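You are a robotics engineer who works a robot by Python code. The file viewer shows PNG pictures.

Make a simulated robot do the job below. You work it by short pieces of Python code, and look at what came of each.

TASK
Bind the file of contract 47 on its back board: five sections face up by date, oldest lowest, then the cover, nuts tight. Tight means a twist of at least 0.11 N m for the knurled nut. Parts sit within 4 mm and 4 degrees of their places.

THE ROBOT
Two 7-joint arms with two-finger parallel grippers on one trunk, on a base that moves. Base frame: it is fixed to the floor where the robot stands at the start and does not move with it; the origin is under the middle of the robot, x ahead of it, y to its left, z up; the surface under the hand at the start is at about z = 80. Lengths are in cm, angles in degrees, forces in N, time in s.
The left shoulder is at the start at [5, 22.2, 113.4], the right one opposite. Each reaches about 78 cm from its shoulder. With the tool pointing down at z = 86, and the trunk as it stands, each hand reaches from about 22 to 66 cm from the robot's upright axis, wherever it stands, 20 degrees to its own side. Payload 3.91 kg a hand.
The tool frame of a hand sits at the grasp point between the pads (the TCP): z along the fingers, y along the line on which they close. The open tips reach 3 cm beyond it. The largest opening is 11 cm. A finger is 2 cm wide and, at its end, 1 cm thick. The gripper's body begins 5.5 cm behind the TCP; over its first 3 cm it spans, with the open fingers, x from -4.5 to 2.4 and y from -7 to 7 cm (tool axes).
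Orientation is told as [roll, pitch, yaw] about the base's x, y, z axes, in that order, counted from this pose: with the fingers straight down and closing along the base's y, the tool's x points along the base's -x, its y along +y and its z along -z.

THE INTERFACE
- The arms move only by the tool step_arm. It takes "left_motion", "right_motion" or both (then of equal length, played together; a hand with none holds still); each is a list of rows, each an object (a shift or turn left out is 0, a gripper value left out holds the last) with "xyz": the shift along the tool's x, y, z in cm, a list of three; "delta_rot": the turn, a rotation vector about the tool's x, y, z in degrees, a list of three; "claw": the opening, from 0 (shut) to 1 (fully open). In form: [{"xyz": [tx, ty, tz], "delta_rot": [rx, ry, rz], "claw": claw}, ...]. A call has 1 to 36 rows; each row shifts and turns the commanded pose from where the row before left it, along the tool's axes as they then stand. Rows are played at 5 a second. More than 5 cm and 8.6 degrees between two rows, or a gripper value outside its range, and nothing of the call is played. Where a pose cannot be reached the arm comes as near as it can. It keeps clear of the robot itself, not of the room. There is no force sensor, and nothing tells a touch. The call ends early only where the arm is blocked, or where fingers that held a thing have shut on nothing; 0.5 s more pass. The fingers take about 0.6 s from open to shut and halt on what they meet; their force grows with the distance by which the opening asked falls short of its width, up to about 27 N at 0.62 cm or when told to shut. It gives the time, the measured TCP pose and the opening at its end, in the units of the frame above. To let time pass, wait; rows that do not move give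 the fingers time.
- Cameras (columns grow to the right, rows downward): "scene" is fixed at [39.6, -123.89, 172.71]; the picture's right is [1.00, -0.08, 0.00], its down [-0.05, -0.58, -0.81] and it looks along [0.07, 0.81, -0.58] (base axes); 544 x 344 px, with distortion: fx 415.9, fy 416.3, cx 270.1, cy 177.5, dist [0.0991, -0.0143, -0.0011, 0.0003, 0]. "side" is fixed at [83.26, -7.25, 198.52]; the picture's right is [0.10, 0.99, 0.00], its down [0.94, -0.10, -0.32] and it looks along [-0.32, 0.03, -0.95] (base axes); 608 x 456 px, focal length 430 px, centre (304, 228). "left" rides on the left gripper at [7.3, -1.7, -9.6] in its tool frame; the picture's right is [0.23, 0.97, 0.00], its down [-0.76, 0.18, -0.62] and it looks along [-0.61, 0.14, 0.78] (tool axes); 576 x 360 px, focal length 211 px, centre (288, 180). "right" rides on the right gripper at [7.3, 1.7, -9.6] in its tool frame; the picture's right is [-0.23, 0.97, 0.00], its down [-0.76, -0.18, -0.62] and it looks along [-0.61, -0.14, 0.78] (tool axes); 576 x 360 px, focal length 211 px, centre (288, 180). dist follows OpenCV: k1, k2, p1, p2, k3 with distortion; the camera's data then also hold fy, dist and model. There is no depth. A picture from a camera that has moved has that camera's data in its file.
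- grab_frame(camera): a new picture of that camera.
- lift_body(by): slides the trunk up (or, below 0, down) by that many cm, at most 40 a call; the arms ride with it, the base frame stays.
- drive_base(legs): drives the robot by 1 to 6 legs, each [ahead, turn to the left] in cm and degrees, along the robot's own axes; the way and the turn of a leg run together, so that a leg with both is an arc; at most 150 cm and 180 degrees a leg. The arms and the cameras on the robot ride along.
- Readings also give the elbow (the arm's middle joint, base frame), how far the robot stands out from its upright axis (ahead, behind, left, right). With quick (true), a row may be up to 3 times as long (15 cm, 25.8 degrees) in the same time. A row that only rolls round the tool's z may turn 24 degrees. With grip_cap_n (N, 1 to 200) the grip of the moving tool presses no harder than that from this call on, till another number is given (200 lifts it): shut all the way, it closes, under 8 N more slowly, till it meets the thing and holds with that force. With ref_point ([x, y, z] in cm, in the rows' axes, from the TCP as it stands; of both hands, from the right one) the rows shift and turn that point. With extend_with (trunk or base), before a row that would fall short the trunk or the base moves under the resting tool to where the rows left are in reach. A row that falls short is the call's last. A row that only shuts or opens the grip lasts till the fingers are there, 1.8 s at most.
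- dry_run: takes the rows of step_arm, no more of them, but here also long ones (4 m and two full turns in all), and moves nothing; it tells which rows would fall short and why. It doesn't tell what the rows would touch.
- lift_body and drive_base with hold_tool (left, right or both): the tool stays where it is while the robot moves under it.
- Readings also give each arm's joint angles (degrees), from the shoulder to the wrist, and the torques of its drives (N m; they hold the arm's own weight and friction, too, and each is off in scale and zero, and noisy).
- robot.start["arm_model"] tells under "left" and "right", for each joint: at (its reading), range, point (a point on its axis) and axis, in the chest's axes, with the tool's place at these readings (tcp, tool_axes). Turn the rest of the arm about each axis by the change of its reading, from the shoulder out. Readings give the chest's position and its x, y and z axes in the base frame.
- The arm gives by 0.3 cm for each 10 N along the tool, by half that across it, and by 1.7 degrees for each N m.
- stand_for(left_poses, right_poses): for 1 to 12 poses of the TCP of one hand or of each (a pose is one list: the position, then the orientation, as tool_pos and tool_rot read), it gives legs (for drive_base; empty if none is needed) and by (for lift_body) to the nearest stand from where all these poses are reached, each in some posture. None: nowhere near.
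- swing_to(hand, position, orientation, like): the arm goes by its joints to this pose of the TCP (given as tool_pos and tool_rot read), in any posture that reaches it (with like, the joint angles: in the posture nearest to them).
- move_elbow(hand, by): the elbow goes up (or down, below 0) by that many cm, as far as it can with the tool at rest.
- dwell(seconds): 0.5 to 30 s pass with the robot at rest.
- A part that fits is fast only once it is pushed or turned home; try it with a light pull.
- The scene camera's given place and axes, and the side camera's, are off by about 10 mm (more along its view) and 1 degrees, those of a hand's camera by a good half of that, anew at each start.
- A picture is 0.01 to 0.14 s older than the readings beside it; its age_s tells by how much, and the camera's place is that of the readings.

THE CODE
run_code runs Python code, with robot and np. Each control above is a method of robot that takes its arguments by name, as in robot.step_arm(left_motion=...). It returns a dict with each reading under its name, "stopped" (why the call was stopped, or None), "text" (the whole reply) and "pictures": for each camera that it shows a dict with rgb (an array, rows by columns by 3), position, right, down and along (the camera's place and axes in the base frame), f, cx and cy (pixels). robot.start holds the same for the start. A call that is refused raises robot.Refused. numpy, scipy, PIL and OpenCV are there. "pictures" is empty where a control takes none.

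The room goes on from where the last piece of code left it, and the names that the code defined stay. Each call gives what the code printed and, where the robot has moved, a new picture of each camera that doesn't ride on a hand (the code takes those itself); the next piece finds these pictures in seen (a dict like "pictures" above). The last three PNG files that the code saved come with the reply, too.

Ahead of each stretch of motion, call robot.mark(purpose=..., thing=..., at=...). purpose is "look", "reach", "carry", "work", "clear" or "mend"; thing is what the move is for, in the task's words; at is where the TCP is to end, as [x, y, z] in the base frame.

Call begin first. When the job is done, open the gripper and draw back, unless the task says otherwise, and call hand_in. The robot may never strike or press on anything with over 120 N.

Request:
begin()

```text
The code runs in /workdir/runs/start0.
time: 0.0
left_tool_pos: [44.1, 25.54, 117.86]
left_tool_rot: [-0.1, 0.0, 0.1]
left_opening: 10.99
left_joint angles: [118.4, 46.0, -86.2, 85.3, -70.8, 115.2, -135.6]
left_joint torques: [11.13, -2.5, 4.58, -1.29, 0.0, 0.01, 0.02]
left_elbow: [24.37, 42.17, 123.93]
right_tool_pos: [31.72, -12.77, 119.21]
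right_tool_rot: [0.1, -0.1, -0.1]
right_opening: 11.0
right_joint angles: [115.6, 35.8, -68.7, 108.2, 124.1, -115.2, 84.3]
right_joint torques: [8.25, -1.22, 4.15, -2.65, 0.08, 0.02, -0.05]
right_elbow: [27.45, -38.13, 125.13]
trunk travel left (down, up): [-37.6, 10.6]
robot x, y, heading: [0.17, -0.09, -0.1]
stands out: [49.0, 29.3, 48.6, 44.8]
chest position: [0.05, -0.03, 113.32]
chest axes: [[1.0, 0.0, 0.0], [0.0, 1.0, 0.0], [0.0, 0.0, 1.0]]
at 0 s; pictures: scene, side
```

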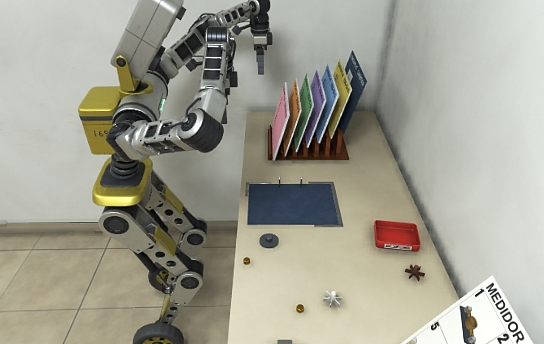

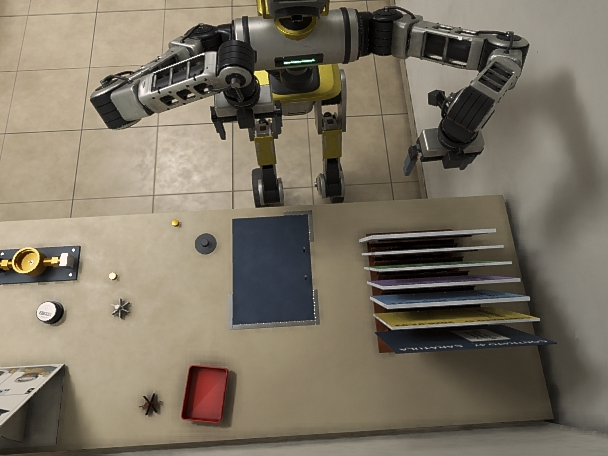

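```python
from PIL import Image
import json
print(robot.start.keys())
print(robot.start['arm_model'])
P={}
for c in ['scene','side','left','right']:
    r=robot.grab_frame(camera=c)
    p=r['pictures'][c]; P[c]=p
    print(c,{k:v for k,v in p.items() if k!='rgb'})
def save(img,name,s=2,box=None):
    im=Image.fromarray(img)
    if box: im=im.crop(box)
    im=im.resize((int(im.width*s),int(im.height*s)),Image.LANCZOS); im.save(name)
save(P['left']['rgb'],'l.png');save(P['right']['rgb'],'r.png');save(P['side']['rgb'],'s.png',3,(0,170,608,456))
```

```text
dict_keys(['stopped', 'text', 'time', 'left_tool_pos', 'left_tool_rot', 'left_opening', 'left_joint angles', 'left_joint torques', 'left_elbow', 'right_tool_pos', 'right_tool_rot', 'right_opening', 'right_joint angles', 'right_joint torques', 'right_elbow', 'trunk travel left (down, up)', 'robot x, y, heading', 'stands out', 'chest position', 'chest axes', 'pictures', 'arm_model'])
{'left': {'at': [118.45, 46.01, -86.22, 85.33, -70.77, 115.16, -135.57], 'range': [[-66.0, 170.0], [-23.0, 147.0], [-147.0, 147.0], [2.0, 144.0], [-164.0, 164.0], [-115.0, 115.0], [-172.0, 172.0]], 'point': [[5.0, 15.78, 0.0], [5.0, 22.22, 0.0], [10.45, 28.65, 2.95], [24.37, 42.25, 10.65], [31.46, 37.97, 15.16], [44.14, 25.59, 23.5], [44.14, 25.58, 18.0]], 'axis': [[0.0, -1.0, 0.0], [-0.4764, 0.0, 0.8792], [-0.6107, -0.7194, -0.3309], [0.517, -0.0458, -0.8547], [-0.6475, 0.6322, -0.4256], [0.6989, 0.7152, -0.0009], [0.0003, 0.0009, 1.0]], 'slides': [False, False, False, False, False, False, False], 'tcp': [44.14, 25.57, 4.5], 'tool_axes': [[-1.0, -0.0015, 0.0003], [-0.0015, 1.0, -0.0009], [-0.0003, -0.0009, -1.0]]}, 'right': {'at': [115.57, 35.84, -68.71, 108.15, 124.14, -115.16, 84.29], 'range': [[-66.0, 170.0], [-23.0, 147.0], [-147.0, 147.0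], [2.0, 144.0], [-164.0, 164.0], [-115.0, 115.0], [-172.0, 172.0]], 'point': [[5.0, -15.78, 0.0], [5.0, -22.22, 0.0], [11.53, -27.45, 3.12], [27.43, -38.14, 11.54], [29.87, -30.49, 16.48], [31.65, -12.86, 24.82], [31.65, -12.85, 19.32]], 'axis': [[0.0, -1.0, 0.0], [0.4316, 0.0, -0.9021], [0.7313, -0.5855, 0.3498], [-0.5939, -0.2943, 0.7488], [0.0909, 0.9002, 0.4259], [0.9949, -0.1006, 0.0001], [0.0002, 0.0008, -1.0]], 'slides': [False, False, False, False, False, False, False], 'tcp': [31.66, -12.84, 5.82], 'tool_axes': [[-1.0, 0.0011, -0.0002], [0.0011, 1.0, 0.0008], [0.0002, 0.0008, -1.0]]}}
scene {'position': array([  39.6 , -123.89,  172.71]), 'right': array([ 0.9967, -0.0816,  0.    ]), 'down': array([-0.0477, -0.5825, -0.8114]), 'along': array([ 0.0662,  0.8087, -0.5845]), 'f': 415.9, 'cx': 270.1, 'cy': 177.5, 'fy': 416.3, 'dist': array([ 0.0991, -0.0143, -0.0011,  0.0003,  0.    ]), 'model': 'radial', 'age_s': 0.028}
side {'position': array([ 83.26,  -7.25, 198.52]), 'right': array([0.1037, 0.9946, 0.    ]), 'down': array([ 0.9407, -0.098 , -0.3247]), 'along': array([-0.323 ,  0.0337, -0.9458]), 'f': 430.1, 'cx': 304.0, 'cy': 228.0, 'age_s': 0.018}
left {'position': array([ 36.74,  23.77, 127.58]), 'right': array([-2.283e-01,  9.736e-01, -4.000e-04]), 'down': array([0.7619, 0.1789, 0.6224]), 'along': array([ 0.606 ,  0.1418, -0.7827]), 'f': 211.3, 'cx': 288.0, 'cy': 180.0, 'age_s': 0.022}
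right {'position': array([ 24.33, -11.31, 128.71]), 'right': array([2.282e-01, 9.736e-01, 3.000e-04]), 'down': array([ 0.763 , -0.179 ,  0.6211]), 'along': array([ 0.6048, -0.1415, -0.7836]), 'f': 211.3, 'cx': 288.0, 'cy': 180.0, 'age_s': 0.037}
at 0 s; pictures: l.png, r.png, s.png
```

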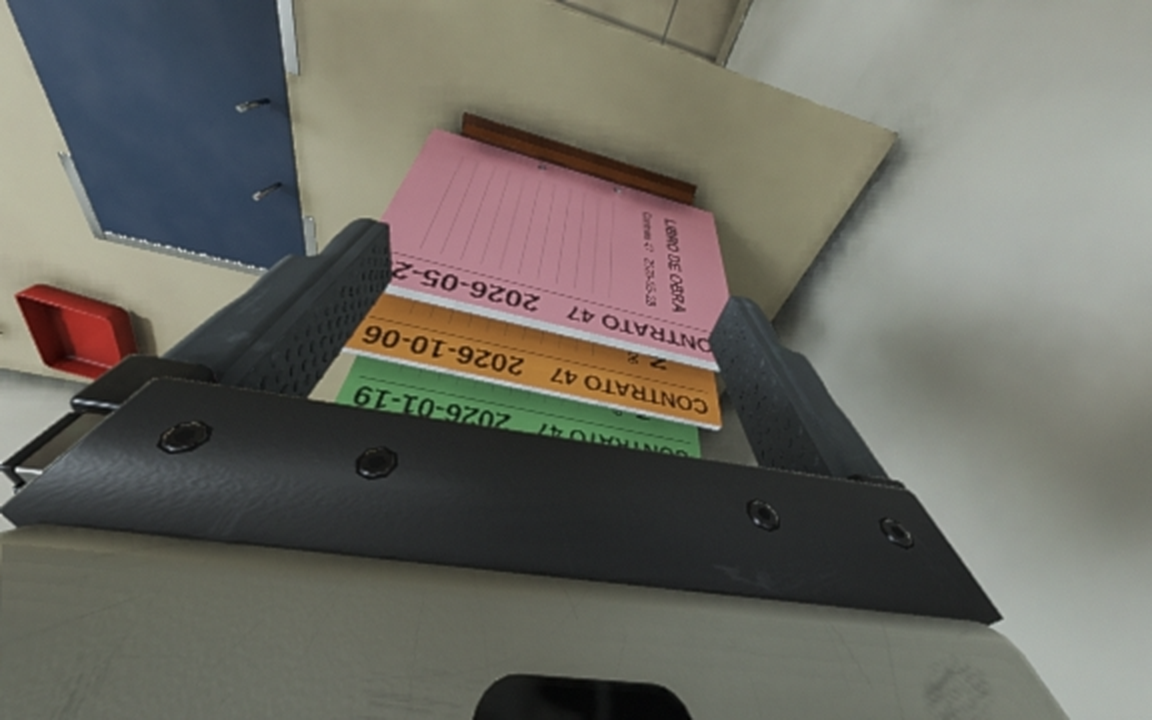

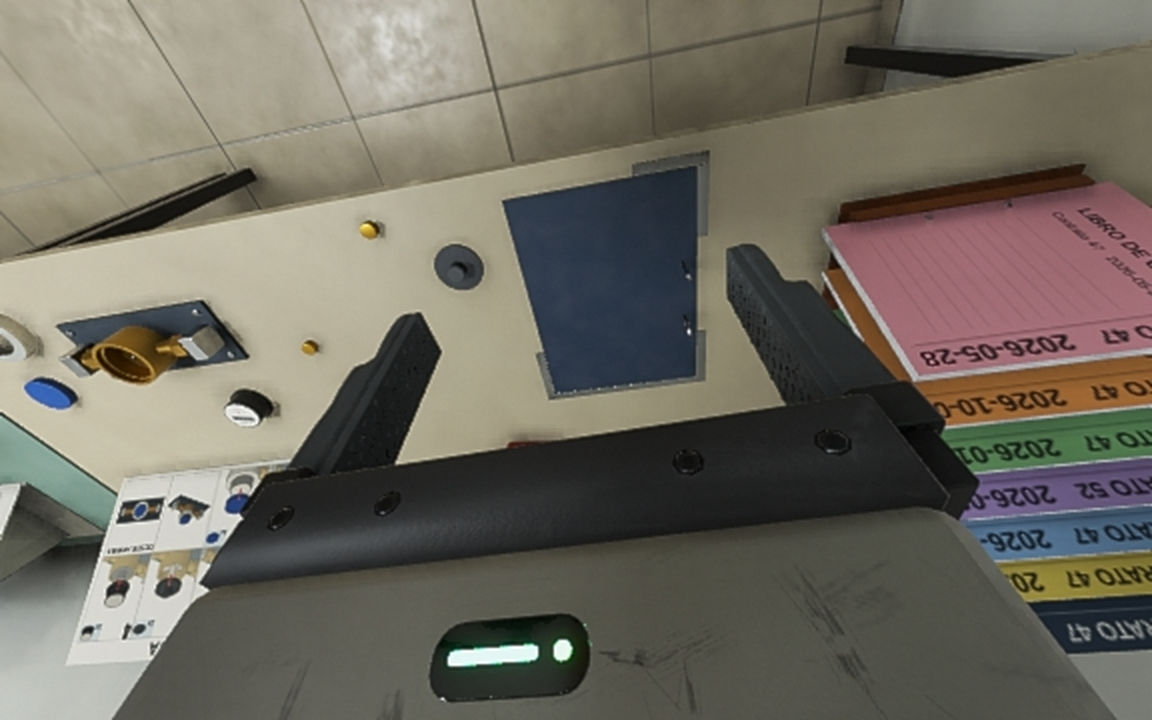

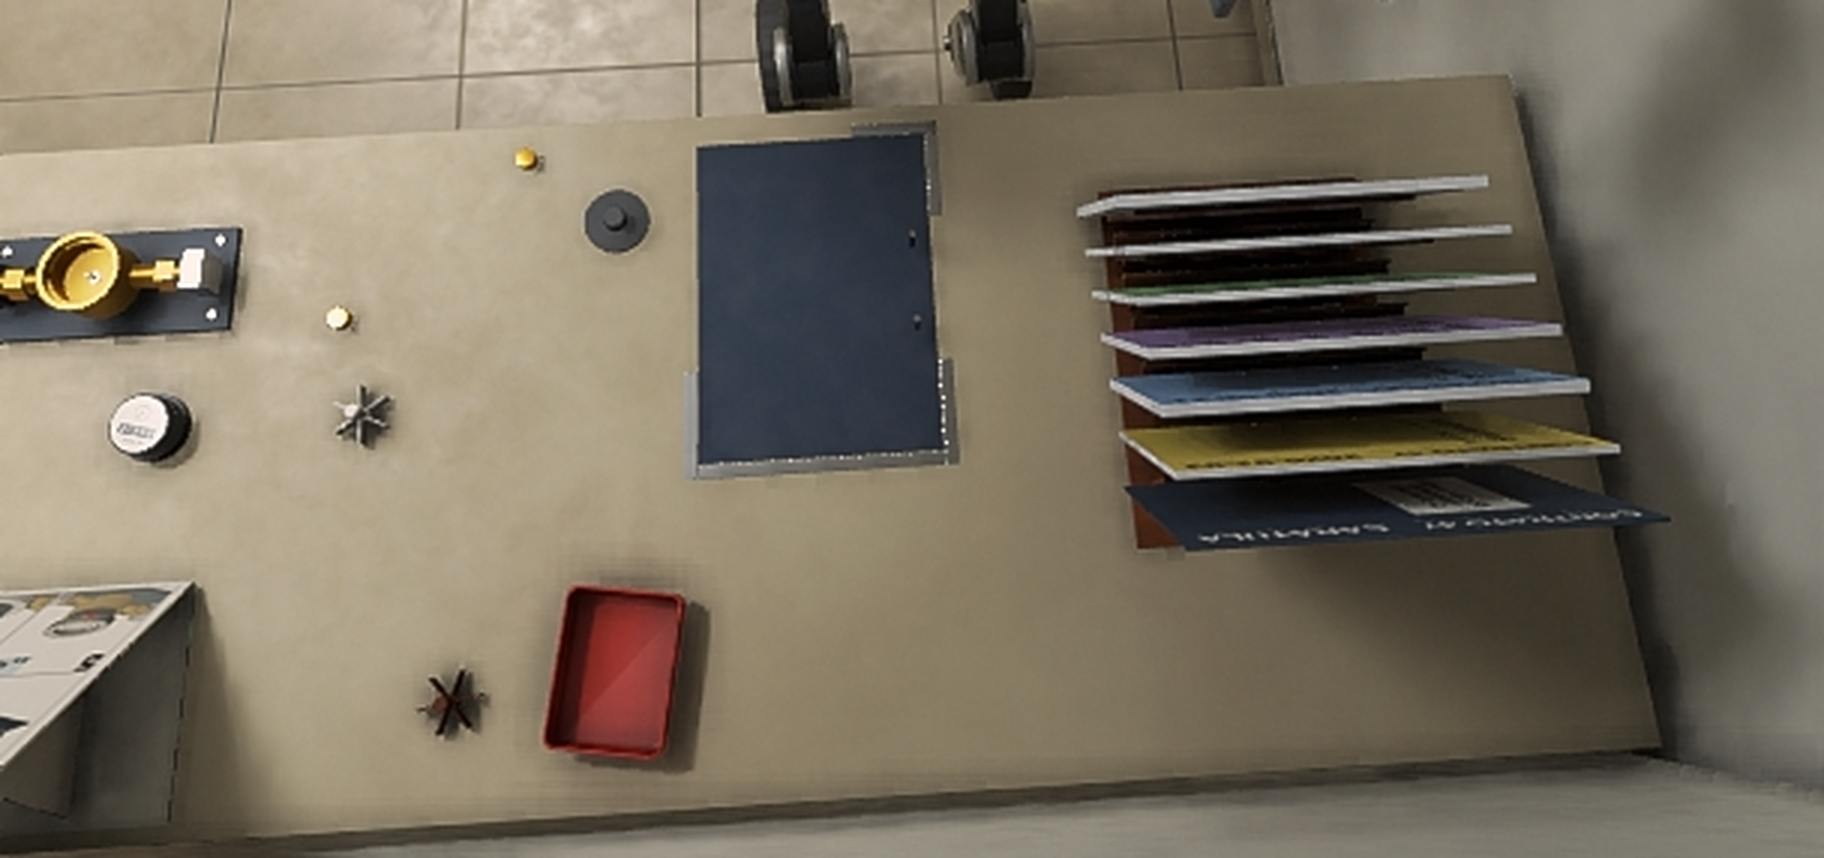

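```python
save(P['scene']['rgb'],'a.png',6,(225,35,435,175));save(P['scene']['rgb'],'b.png',6,(225,165,435,325));save(P['right']['rgb'],'c.png',6,(140,60,380,215))
```

```text
at 0 s; pictures: a.png, b.png, c.png
```

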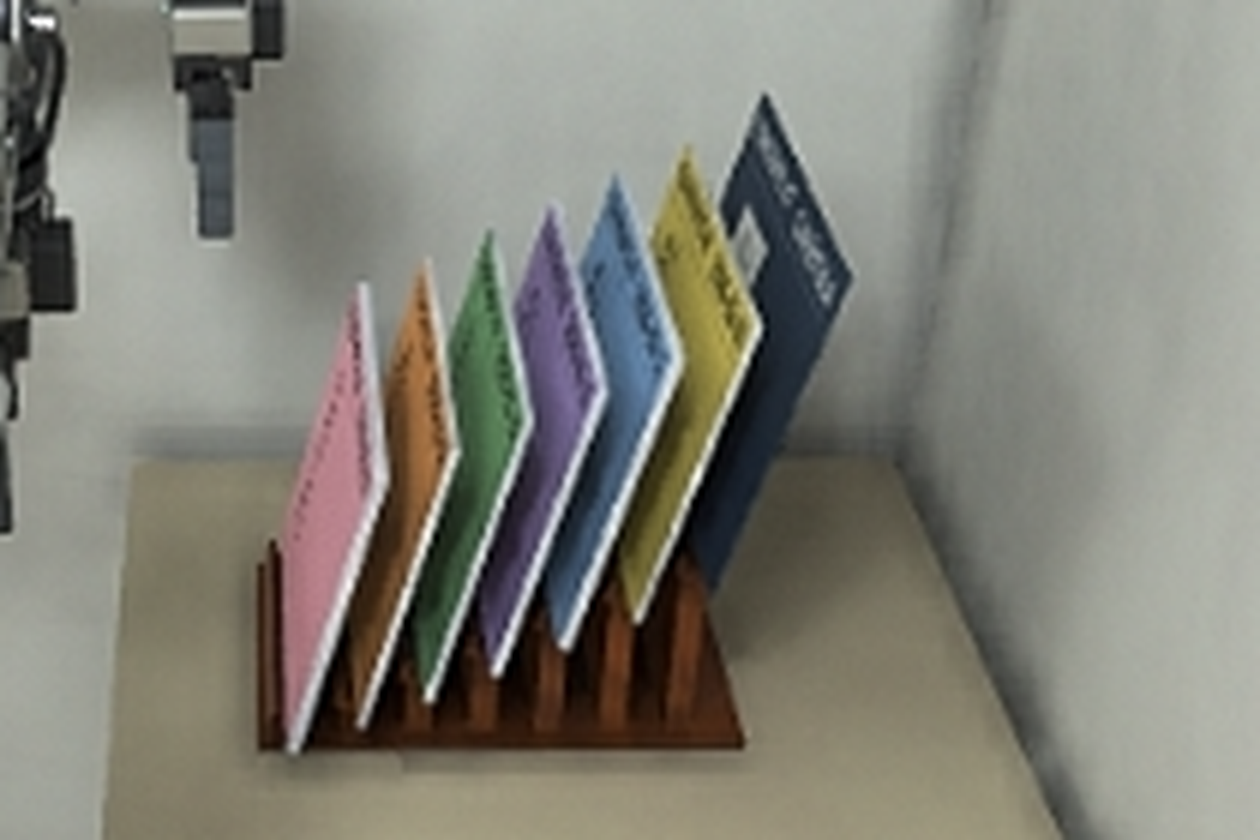

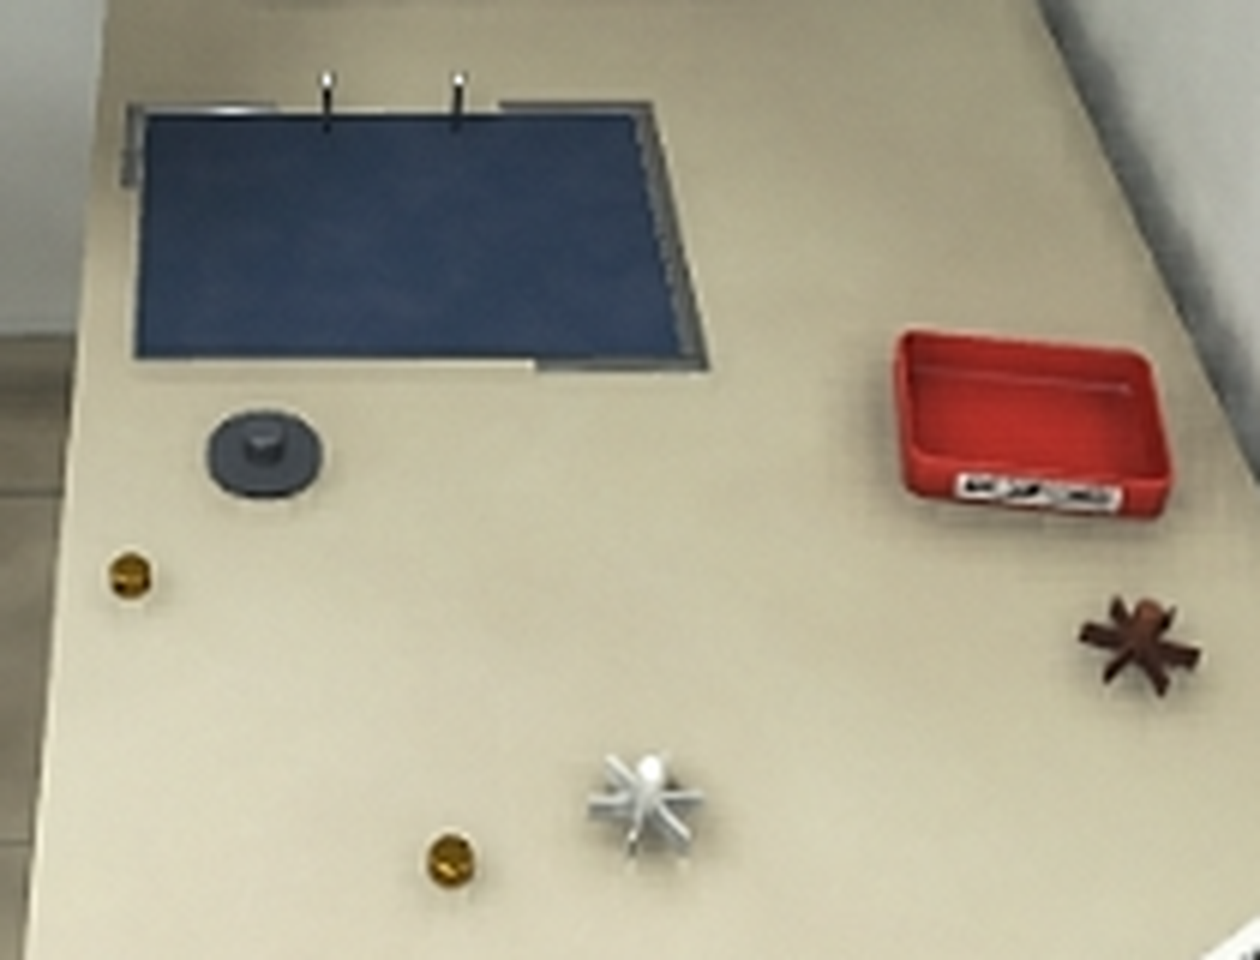

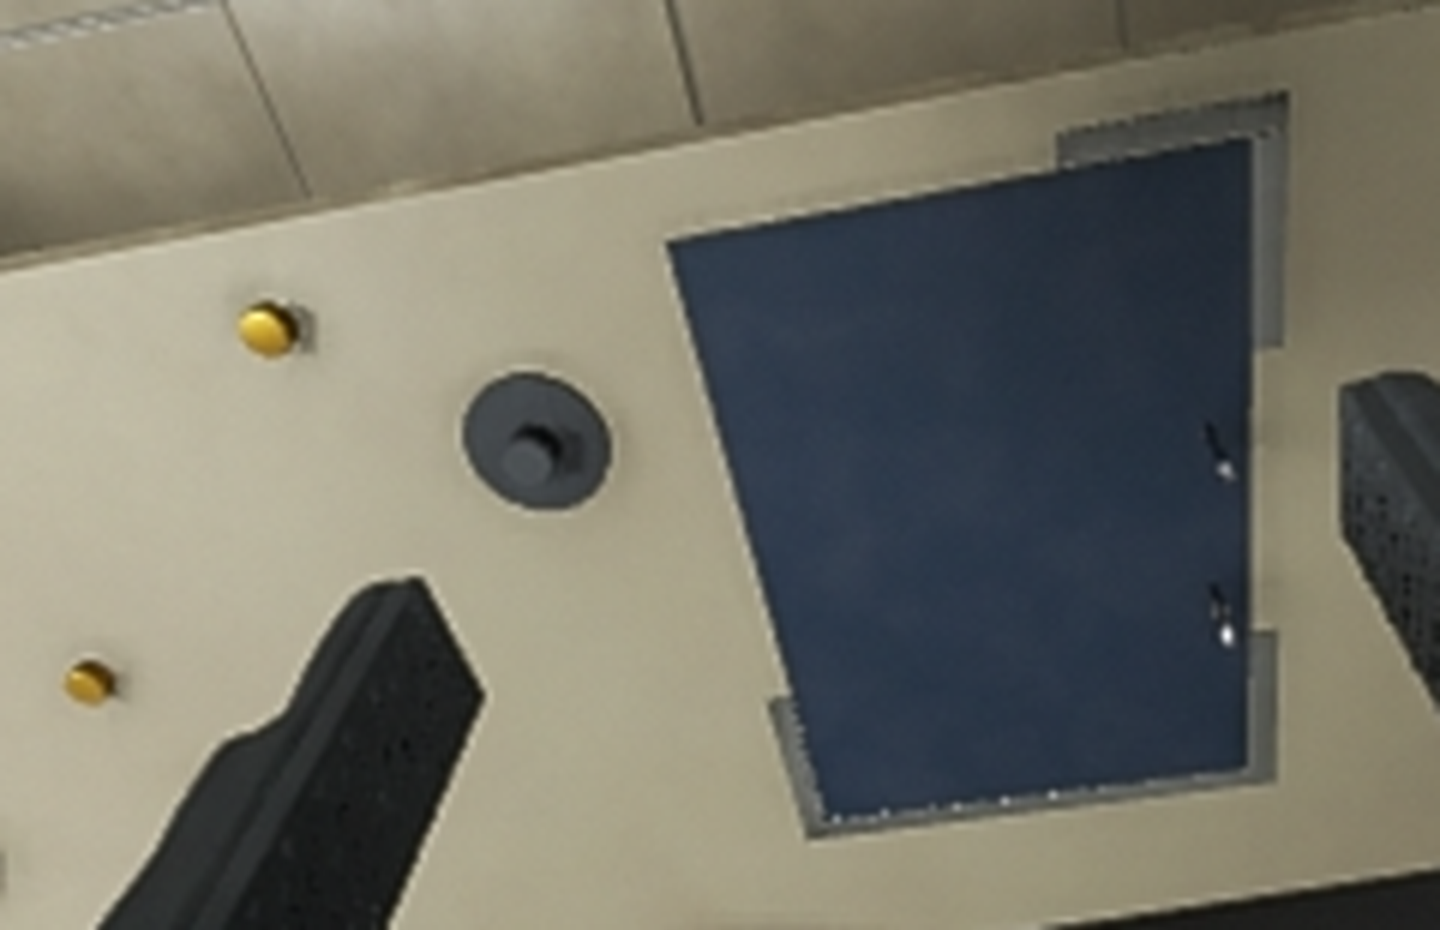

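```python
save(P['side']['rgb'],'a.png',7,(95,195,335,345));save(P['side']['rgb'],'b.png',7,(345,210,565,370));save(P['left']['rgb'],'c.png',4,(0,0,460,240))
```

```text
at 0 s; pictures: a.png, b.png, c.png
```

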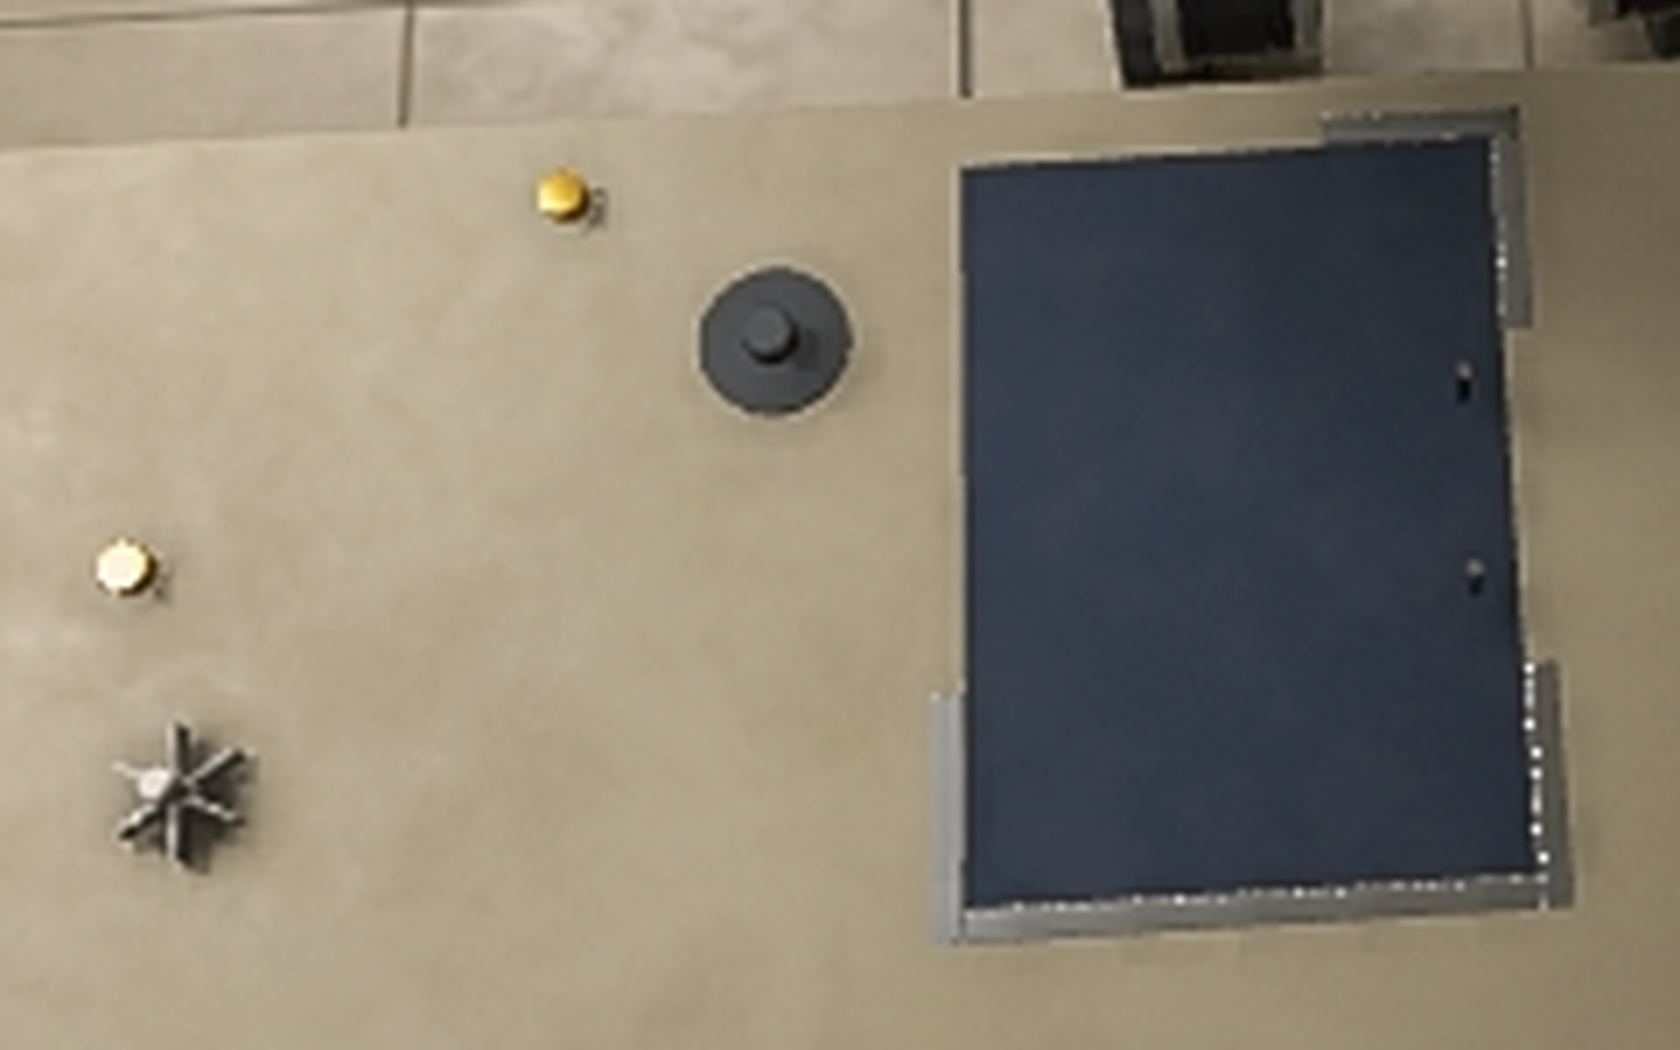

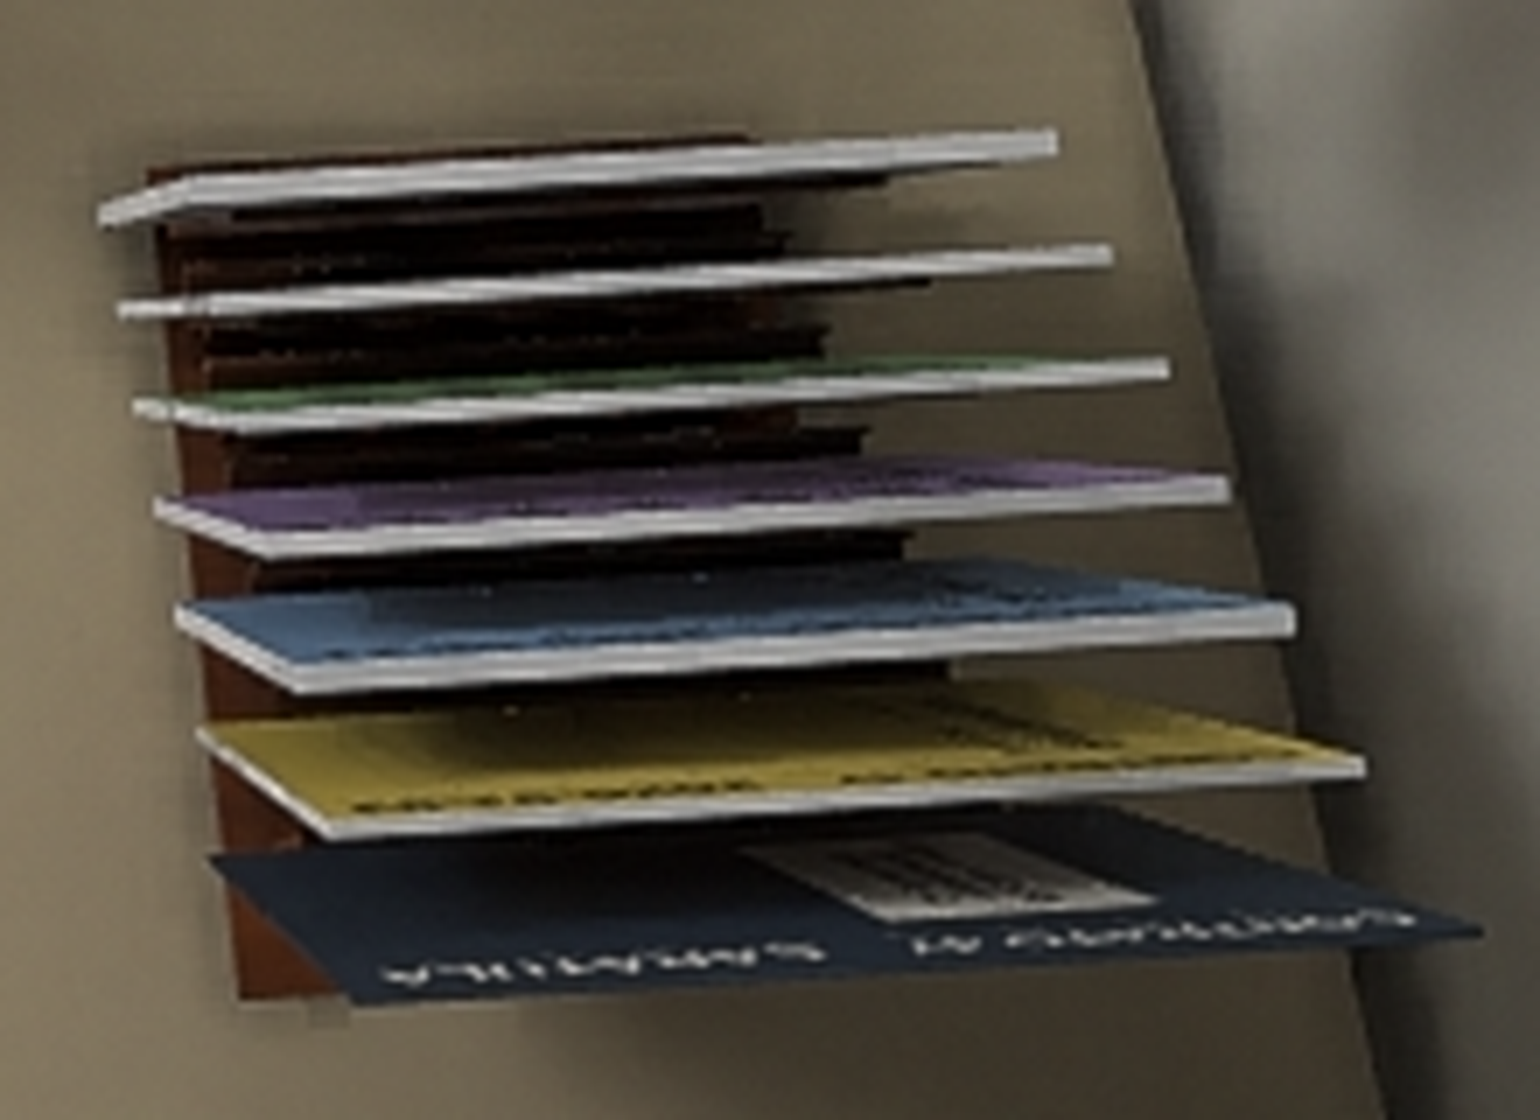

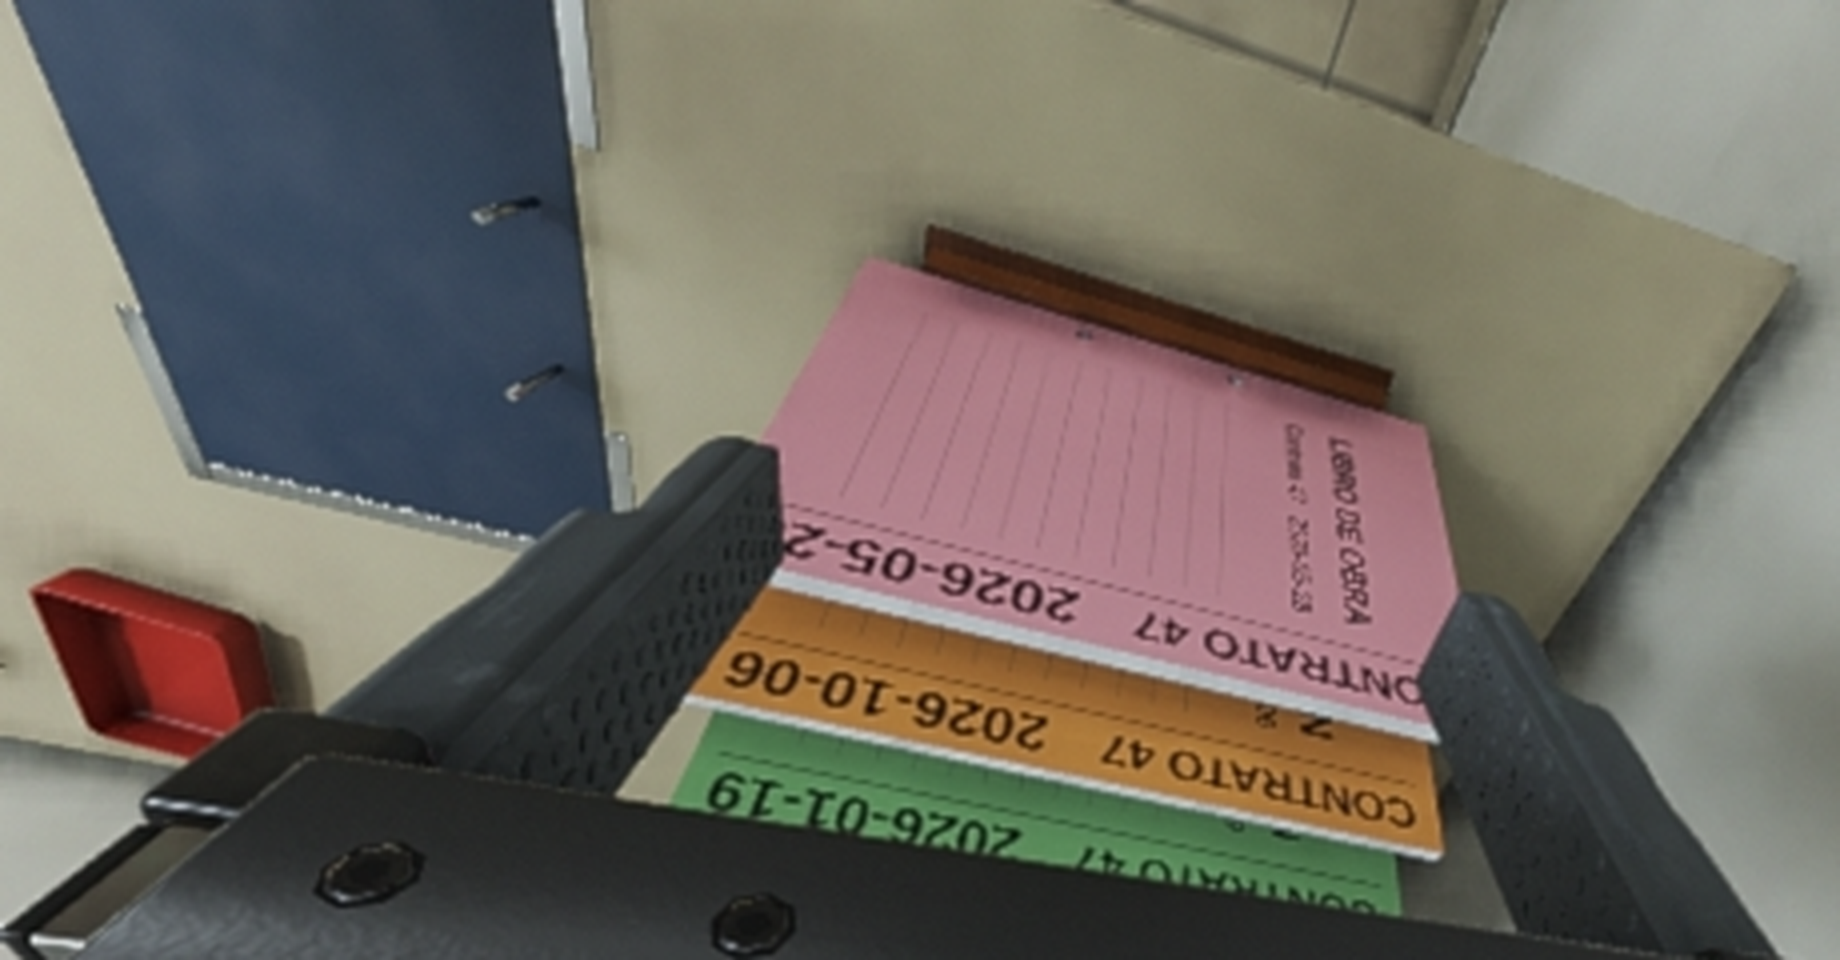

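```python
save(P['right']['rgb'],'a.png',6,(396,70,576,340))
```

```text
at 0 s; pictures: a.png
```

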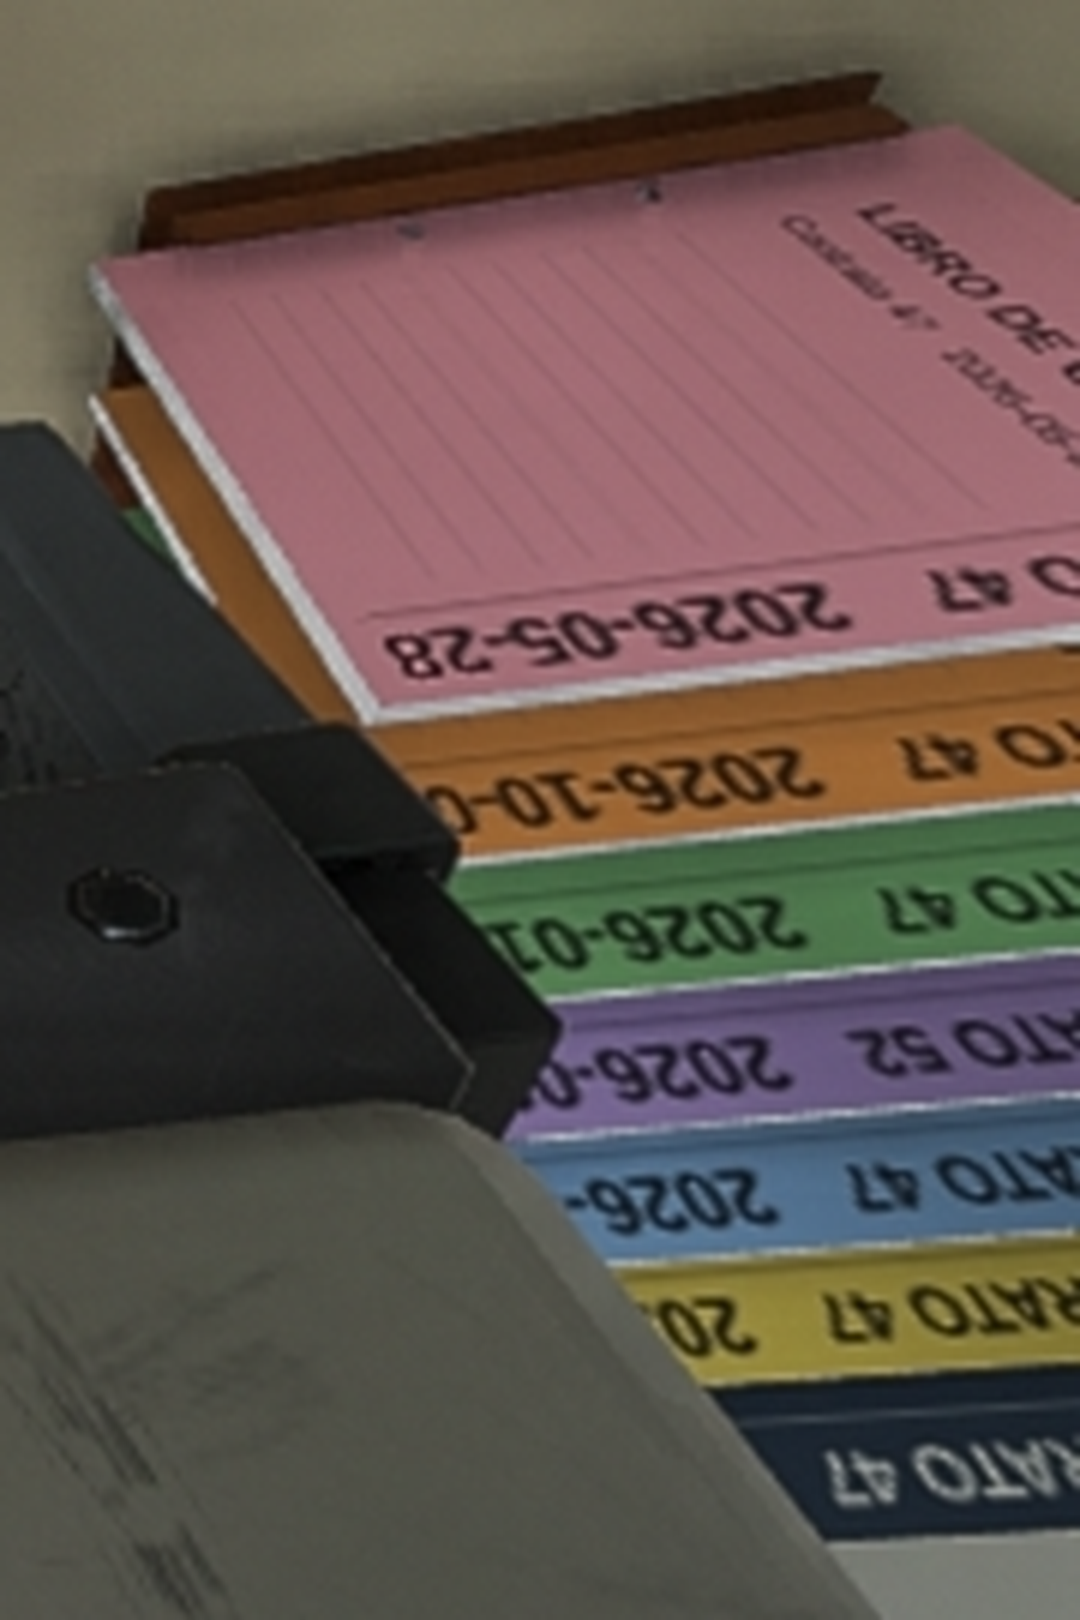

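```python
from scipy.spatial.transform import Rotation as Rot, Slerp
from scipy.optimize import least_squares
import cv2
np.set_printoptions(precision=2,suppress=True,linewidth=160)
def camR(p): return np.array([p['right'],p['down'],p['along']]).T
def proj(p,X,d=None):
    R=camR(p); c=np.array(p['position'],float)
    if d is not None:
        c=c+R@d[:3]; R=R@Rot.from_rotvec(np.radians(d[3:6])).as_matrix()
    q=(np.atleast_2d(X)-c)@R
    x=q[:,0]/q[:,2];y=q[:,1]/q[:,2]
    if 'dist' in p:
        k1,k2,p1,p2,k3=p['dist'];r2=x*x+y*y;g=1+k1*r2+k2*r2*r2
        x,y=x*g+2*p1*x*y+p2*(r2+2*x*x),y*g+p1*(r2+2*y*y)+2*p2*x*y
    return np.squeeze(np.stack([p['f']*x+p['cx'],p.get('fy',p['f'])*y+p['cy']],1))
OBS=[]
def add(cam,p,box,s,d):
    for k,v in d.items(): OBS.append((cam,p,k,np.array(box)+np.array(v)/s))
add('side',P['side'],(95,195),7,dict(BNR=(962,170),BNL=(1490,138),BFL=(1538,873),BFR=(965,908),p1t=(1464,371),p1b=(1464,398),p2t=(1474,568),p2b=(1474,590),n1=(561,193),n2=(123,567),knob=(769,328)))
add('scene',P['scene'],(225,165),6,dict(BNR=(135,356),BNL=(147,115),BFL=(633,115),BFR=(682,355),p1t=(327,74),p1b=(327,131),p2t=(459,74),p2b=(457,131),n1=(130,569),n2=(451,853),knob=(264,436)))
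add('right',P['right'],(140,60),6,dict(BNR=(667,242),BNL=(1251,138),BFL=(1247,765),BFR=(825,820),p1t=(1226,472),p1b=(1210,426),p2t=(1228,639),p2b=(1215,587),n1=(265,331),n2=(86,684),knob=(527,462)))
add('left',P['left'],(0,0),4,dict(p1t=(476,216),p1b=(537,203),p2t=(510,396),p2b=(560,370),BFR=(207,464),TNL=(1797,266),orangeTL=(1441,855),RNR=(929,226),RNL=(1393,372),pinkBR=(866,262)))
names=['pink','orange','green','purple','blue','yellow','cover']
sd=[[(100,216),(192,189),(1056,142)],[(120,311),(212,306),(1112,254)],[(135,407),(240,423),(1168,367)],[(156,508),(270,547),(1228,488)],[(177,615),(298,680),(1294,619)],[(197,737),(332,829),(1365,766)],[(208,858),(355,1003),(1483,932)]]
sc=[[(293,750),(383,485),(363,284)],[(361,727),(455,452),(427,258)],[(429,701),(530,422),(490,230)],[(497,675),(603,392),(553,203)],[(565,650),(679,360),(617,173)],[(638,622),(759,325),(688,143)],[(714,595),(853,274),(765,92)]]
for n,a,b in zip(names,sd,sc):
    add('side',P['side'],(345,210),7,{n+k:v for k,v in zip(['BR','TR','TL'],a)})
    add('scene',P['scene'],(225,35),6,{n+k:v for k,v in zip(['BR','TR','TL'],b)})
add('right',P['right'],(396,70),6,dict(pinkBR=(92,275),pinkTR=(368,716),RNR=(147,190),RNL=(882,71)))
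add('side',P['side'],(345,210),7,dict(RNR=(148,168),RFR=(240,999)))
add('scene',P['scene'],(225,35),6,dict(RNR=(259,742),RFR=(745,740),RNL=(259,562),TNL=(133,461),TFL=(895,457)))
add('side',P['side'],(0,170),3,dict(TNL=(1508,74),TFL=(1660,746)))
def bundle(OBS,extra=None):
    keys=sorted({o[2] for o in OBS}); cams=['scene','side','left','right']
    def res(v):
        D={c:v[6*i:6*i+6] for i,c in enumerate(cams)};X={k:v[24+3*i:27+3*i] for i,k in enumerate(keys)}
        r=[(proj(p,X[k],D[c])-uv)/0.5 for c,p,k,uv in OBS]
        for c in cams:
            s=np.array([.6,.6,1,.6,.6,.6])*(1 if c in('scene','side') else .55)
            r.append(D[c]/s)
        if extra: r.append(extra(X))
        return np.concatenate(r)
    v0=np.r_[np.zeros(24),np.tile([45,0,82],len(keys))]
    s=least_squares(res,v0,loss='soft_l1');v=s.x
    return {c:v[6*i:6*i+6] for i,c in enumerate(cams)},{k:v[24+3*i:27+3*i] for i,k in enumerate(keys)},s
def extra(X):
    z=np.array([X[k][2] for k in['BNR','BNL','BFL','BFR','p1b','p2b']])
    return np.r_[(z-z.mean())/.05,(X['p1t']-X['p1b'])[:2]/.05,(X['p2t']-X['p2b'])[:2]/.05,(X['TNL'][2]-X['TFL'][2])/.1,[(X[n+'TR'][2]-X[n+'TL'][2])/.1 for n in names]]
D,X,s=bundle(OBS,extra)
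print(D,np.std(s.fun))
for k in X: print(k,X[k])
for n in names:
    a=X[n+'TR']-X[n+'BR'];b=X[n+'TL']-X[n+'TR'];print(n,np.linalg.norm(a),np.linalg.norm(b),np.degrees(np.arctan2(a[0],a[2])),np.degrees(np.arctan2(-b[0],b[1])))
```

```text
{'scene': array([-0.14, -0.06, -1.28, -0.4 , -1.23, -0.75]), 'side': array([-0.25, -0.11,  1.57,  0.13,  0.25,  0.2 ]), 'left': array([-0.06,  0.02,  0.85, -0.01, -0.11,  0.09]), 'right': array([ 0.16,  0.04, -0.49,  0.02,  0.07, -0.46])} 0.4717576502985506
BFL [68.61 -2.73 80.16]
BFR [ 67.56 -24.53  80.16]
BNL [38.56 -1.15 80.17]
BNR [ 37.51 -22.97  80.16]
RFR [78.87 13.04 80.66]
RNL [47.45 39.24 80.57]
RNR [46.28 14.78 80.22]
TFL [99.28 53.76 80.08]
TNL [38.34 56.9  80.08]
blueBR [65.84 11.47 89.21]
blueTL [ 72.55  40.49 109.19]
blueTR [ 71.19  11.16 109.19]
coverBR [74.73 10.44 93.53]
coverTL [ 81.86  40.18 114.63]
coverTR [ 80.43  10.05 114.64]
greenBR [57.25 11.79 85.46]
greenTL [ 63.96  40.88 105.3 ]
greenTR [ 62.62  11.56 105.3 ]
knob [ 44.16 -31.01  81.69]
n1 [ 37.08 -39.24  80.9 ]
n2 [ 50.93 -56.52  80.92]
orangeBR [52.89 12.16 83.36]
orangeTL [ 59.69  41.08 103.39]
orangeTR [ 58.26  11.7  103.38]
p1b [49.54 -3.45 80.17]
p1t [49.52 -3.48 84.53]
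p2b [57.48 -3.88 80.17]
p2t [57.47 -3.9  84.5 ]
pinkBR [48.38 12.27 81.67]
pinkTL [ 55.17  41.23 101.44]
pinkTR [ 53.8   12.   101.43]
purpleBR [61.57 11.64 87.38]
purpleTL [ 68.23  40.71 107.16]
purpleTR [ 66.89  11.44 107.16]
yellowBR [70.41 11.13 91.28]
yellowTL [ 77.06  40.16 111.3 ]
yellowTR [ 75.65  10.95 111.31]
pink 20.497345657585957 29.260273088356804 15.34646949248655 -2.686170112553411
orange 20.730963823408295 29.42231506434458 14.988452305385106 -2.796031954247397
green 20.550563087444328 29.35288910492602 15.133566993576379 -2.6174265859496004
purple 20.47785006587699 29.300049816714 15.081222336185897 -2.6091603368533143
blue 20.692564734521213 29.358982297383616 14.983908152204192 -2.6473316336279065
yellow 20.70951689382919 29.243025176798636 14.678805121727363 -2.761876016514815
cover 21.87269364357398 30.16611580882023 15.103650273779145 -2.7202397496407897
at 0 s; pictures: none, as the robot has not moved
```

```python
save(P['scene']['rgb'],'a.png',4,(60,0,300,344));save(P['side']['rgb'],'b.png',4,(80,0,540,225))
def ray(p,uv,d=None):
    R=camR(p); c=np.array(p['position'],float)
    if d is not None:
        c=c+R@d[:3]; R=R@Rot.from_rotvec(np.radians(d[3:6])).as_matrix()
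    uv=np.atleast_2d(np.array(uv,float))
    K=np.array([[p['f'],0,p['cx']],[0,p.get('fy',p['f']),p['cy']],[0,0,1]])
    xy=cv2.undistortPoints(uv[:,None,:],K,p.get('dist',np.zeros(5)))[:,0]
    return c,np.c_[xy,np.ones(len(xy))]@R.T
def onz(p,uv,z,d=None):
    c,v=ray(p,uv,d); return np.squeeze(c+v*((z-c[2])/v[:,2])[:,None])
print(onz(P['side'],np.array([95,195])+np.array([(0,150),(400,127),(965,98),(1530,69)])/7,79.9,D['side']))
print(onz(P['scene'],np.array([225,165])+np.array([(104,50),(75,400),(28,900)])/6,79.9,D['scene']))
print(onz(P['right'],np.array([140,60])+np.array([(0,270),(700,137),(1400,12)])/6,79.9,D['right']))
```

```text
[[ 32.31 -62.69  79.9 ]
 [ 33.06 -46.21  79.9 ]
 [ 34.28 -22.76  79.9 ]
 [ 35.51   0.87  79.9 ]]
[[ 35.86   6.35  79.9 ]
 [ 34.22 -25.99  79.9 ]
 [ 32.46 -57.02  79.9 ]]
[[ 32.86 -48.56  79.9 ]
 [ 34.24 -20.59  79.9 ]
 [ 35.7    4.09  79.9 ]]
at 0 s; pictures: a.png, b.png
```

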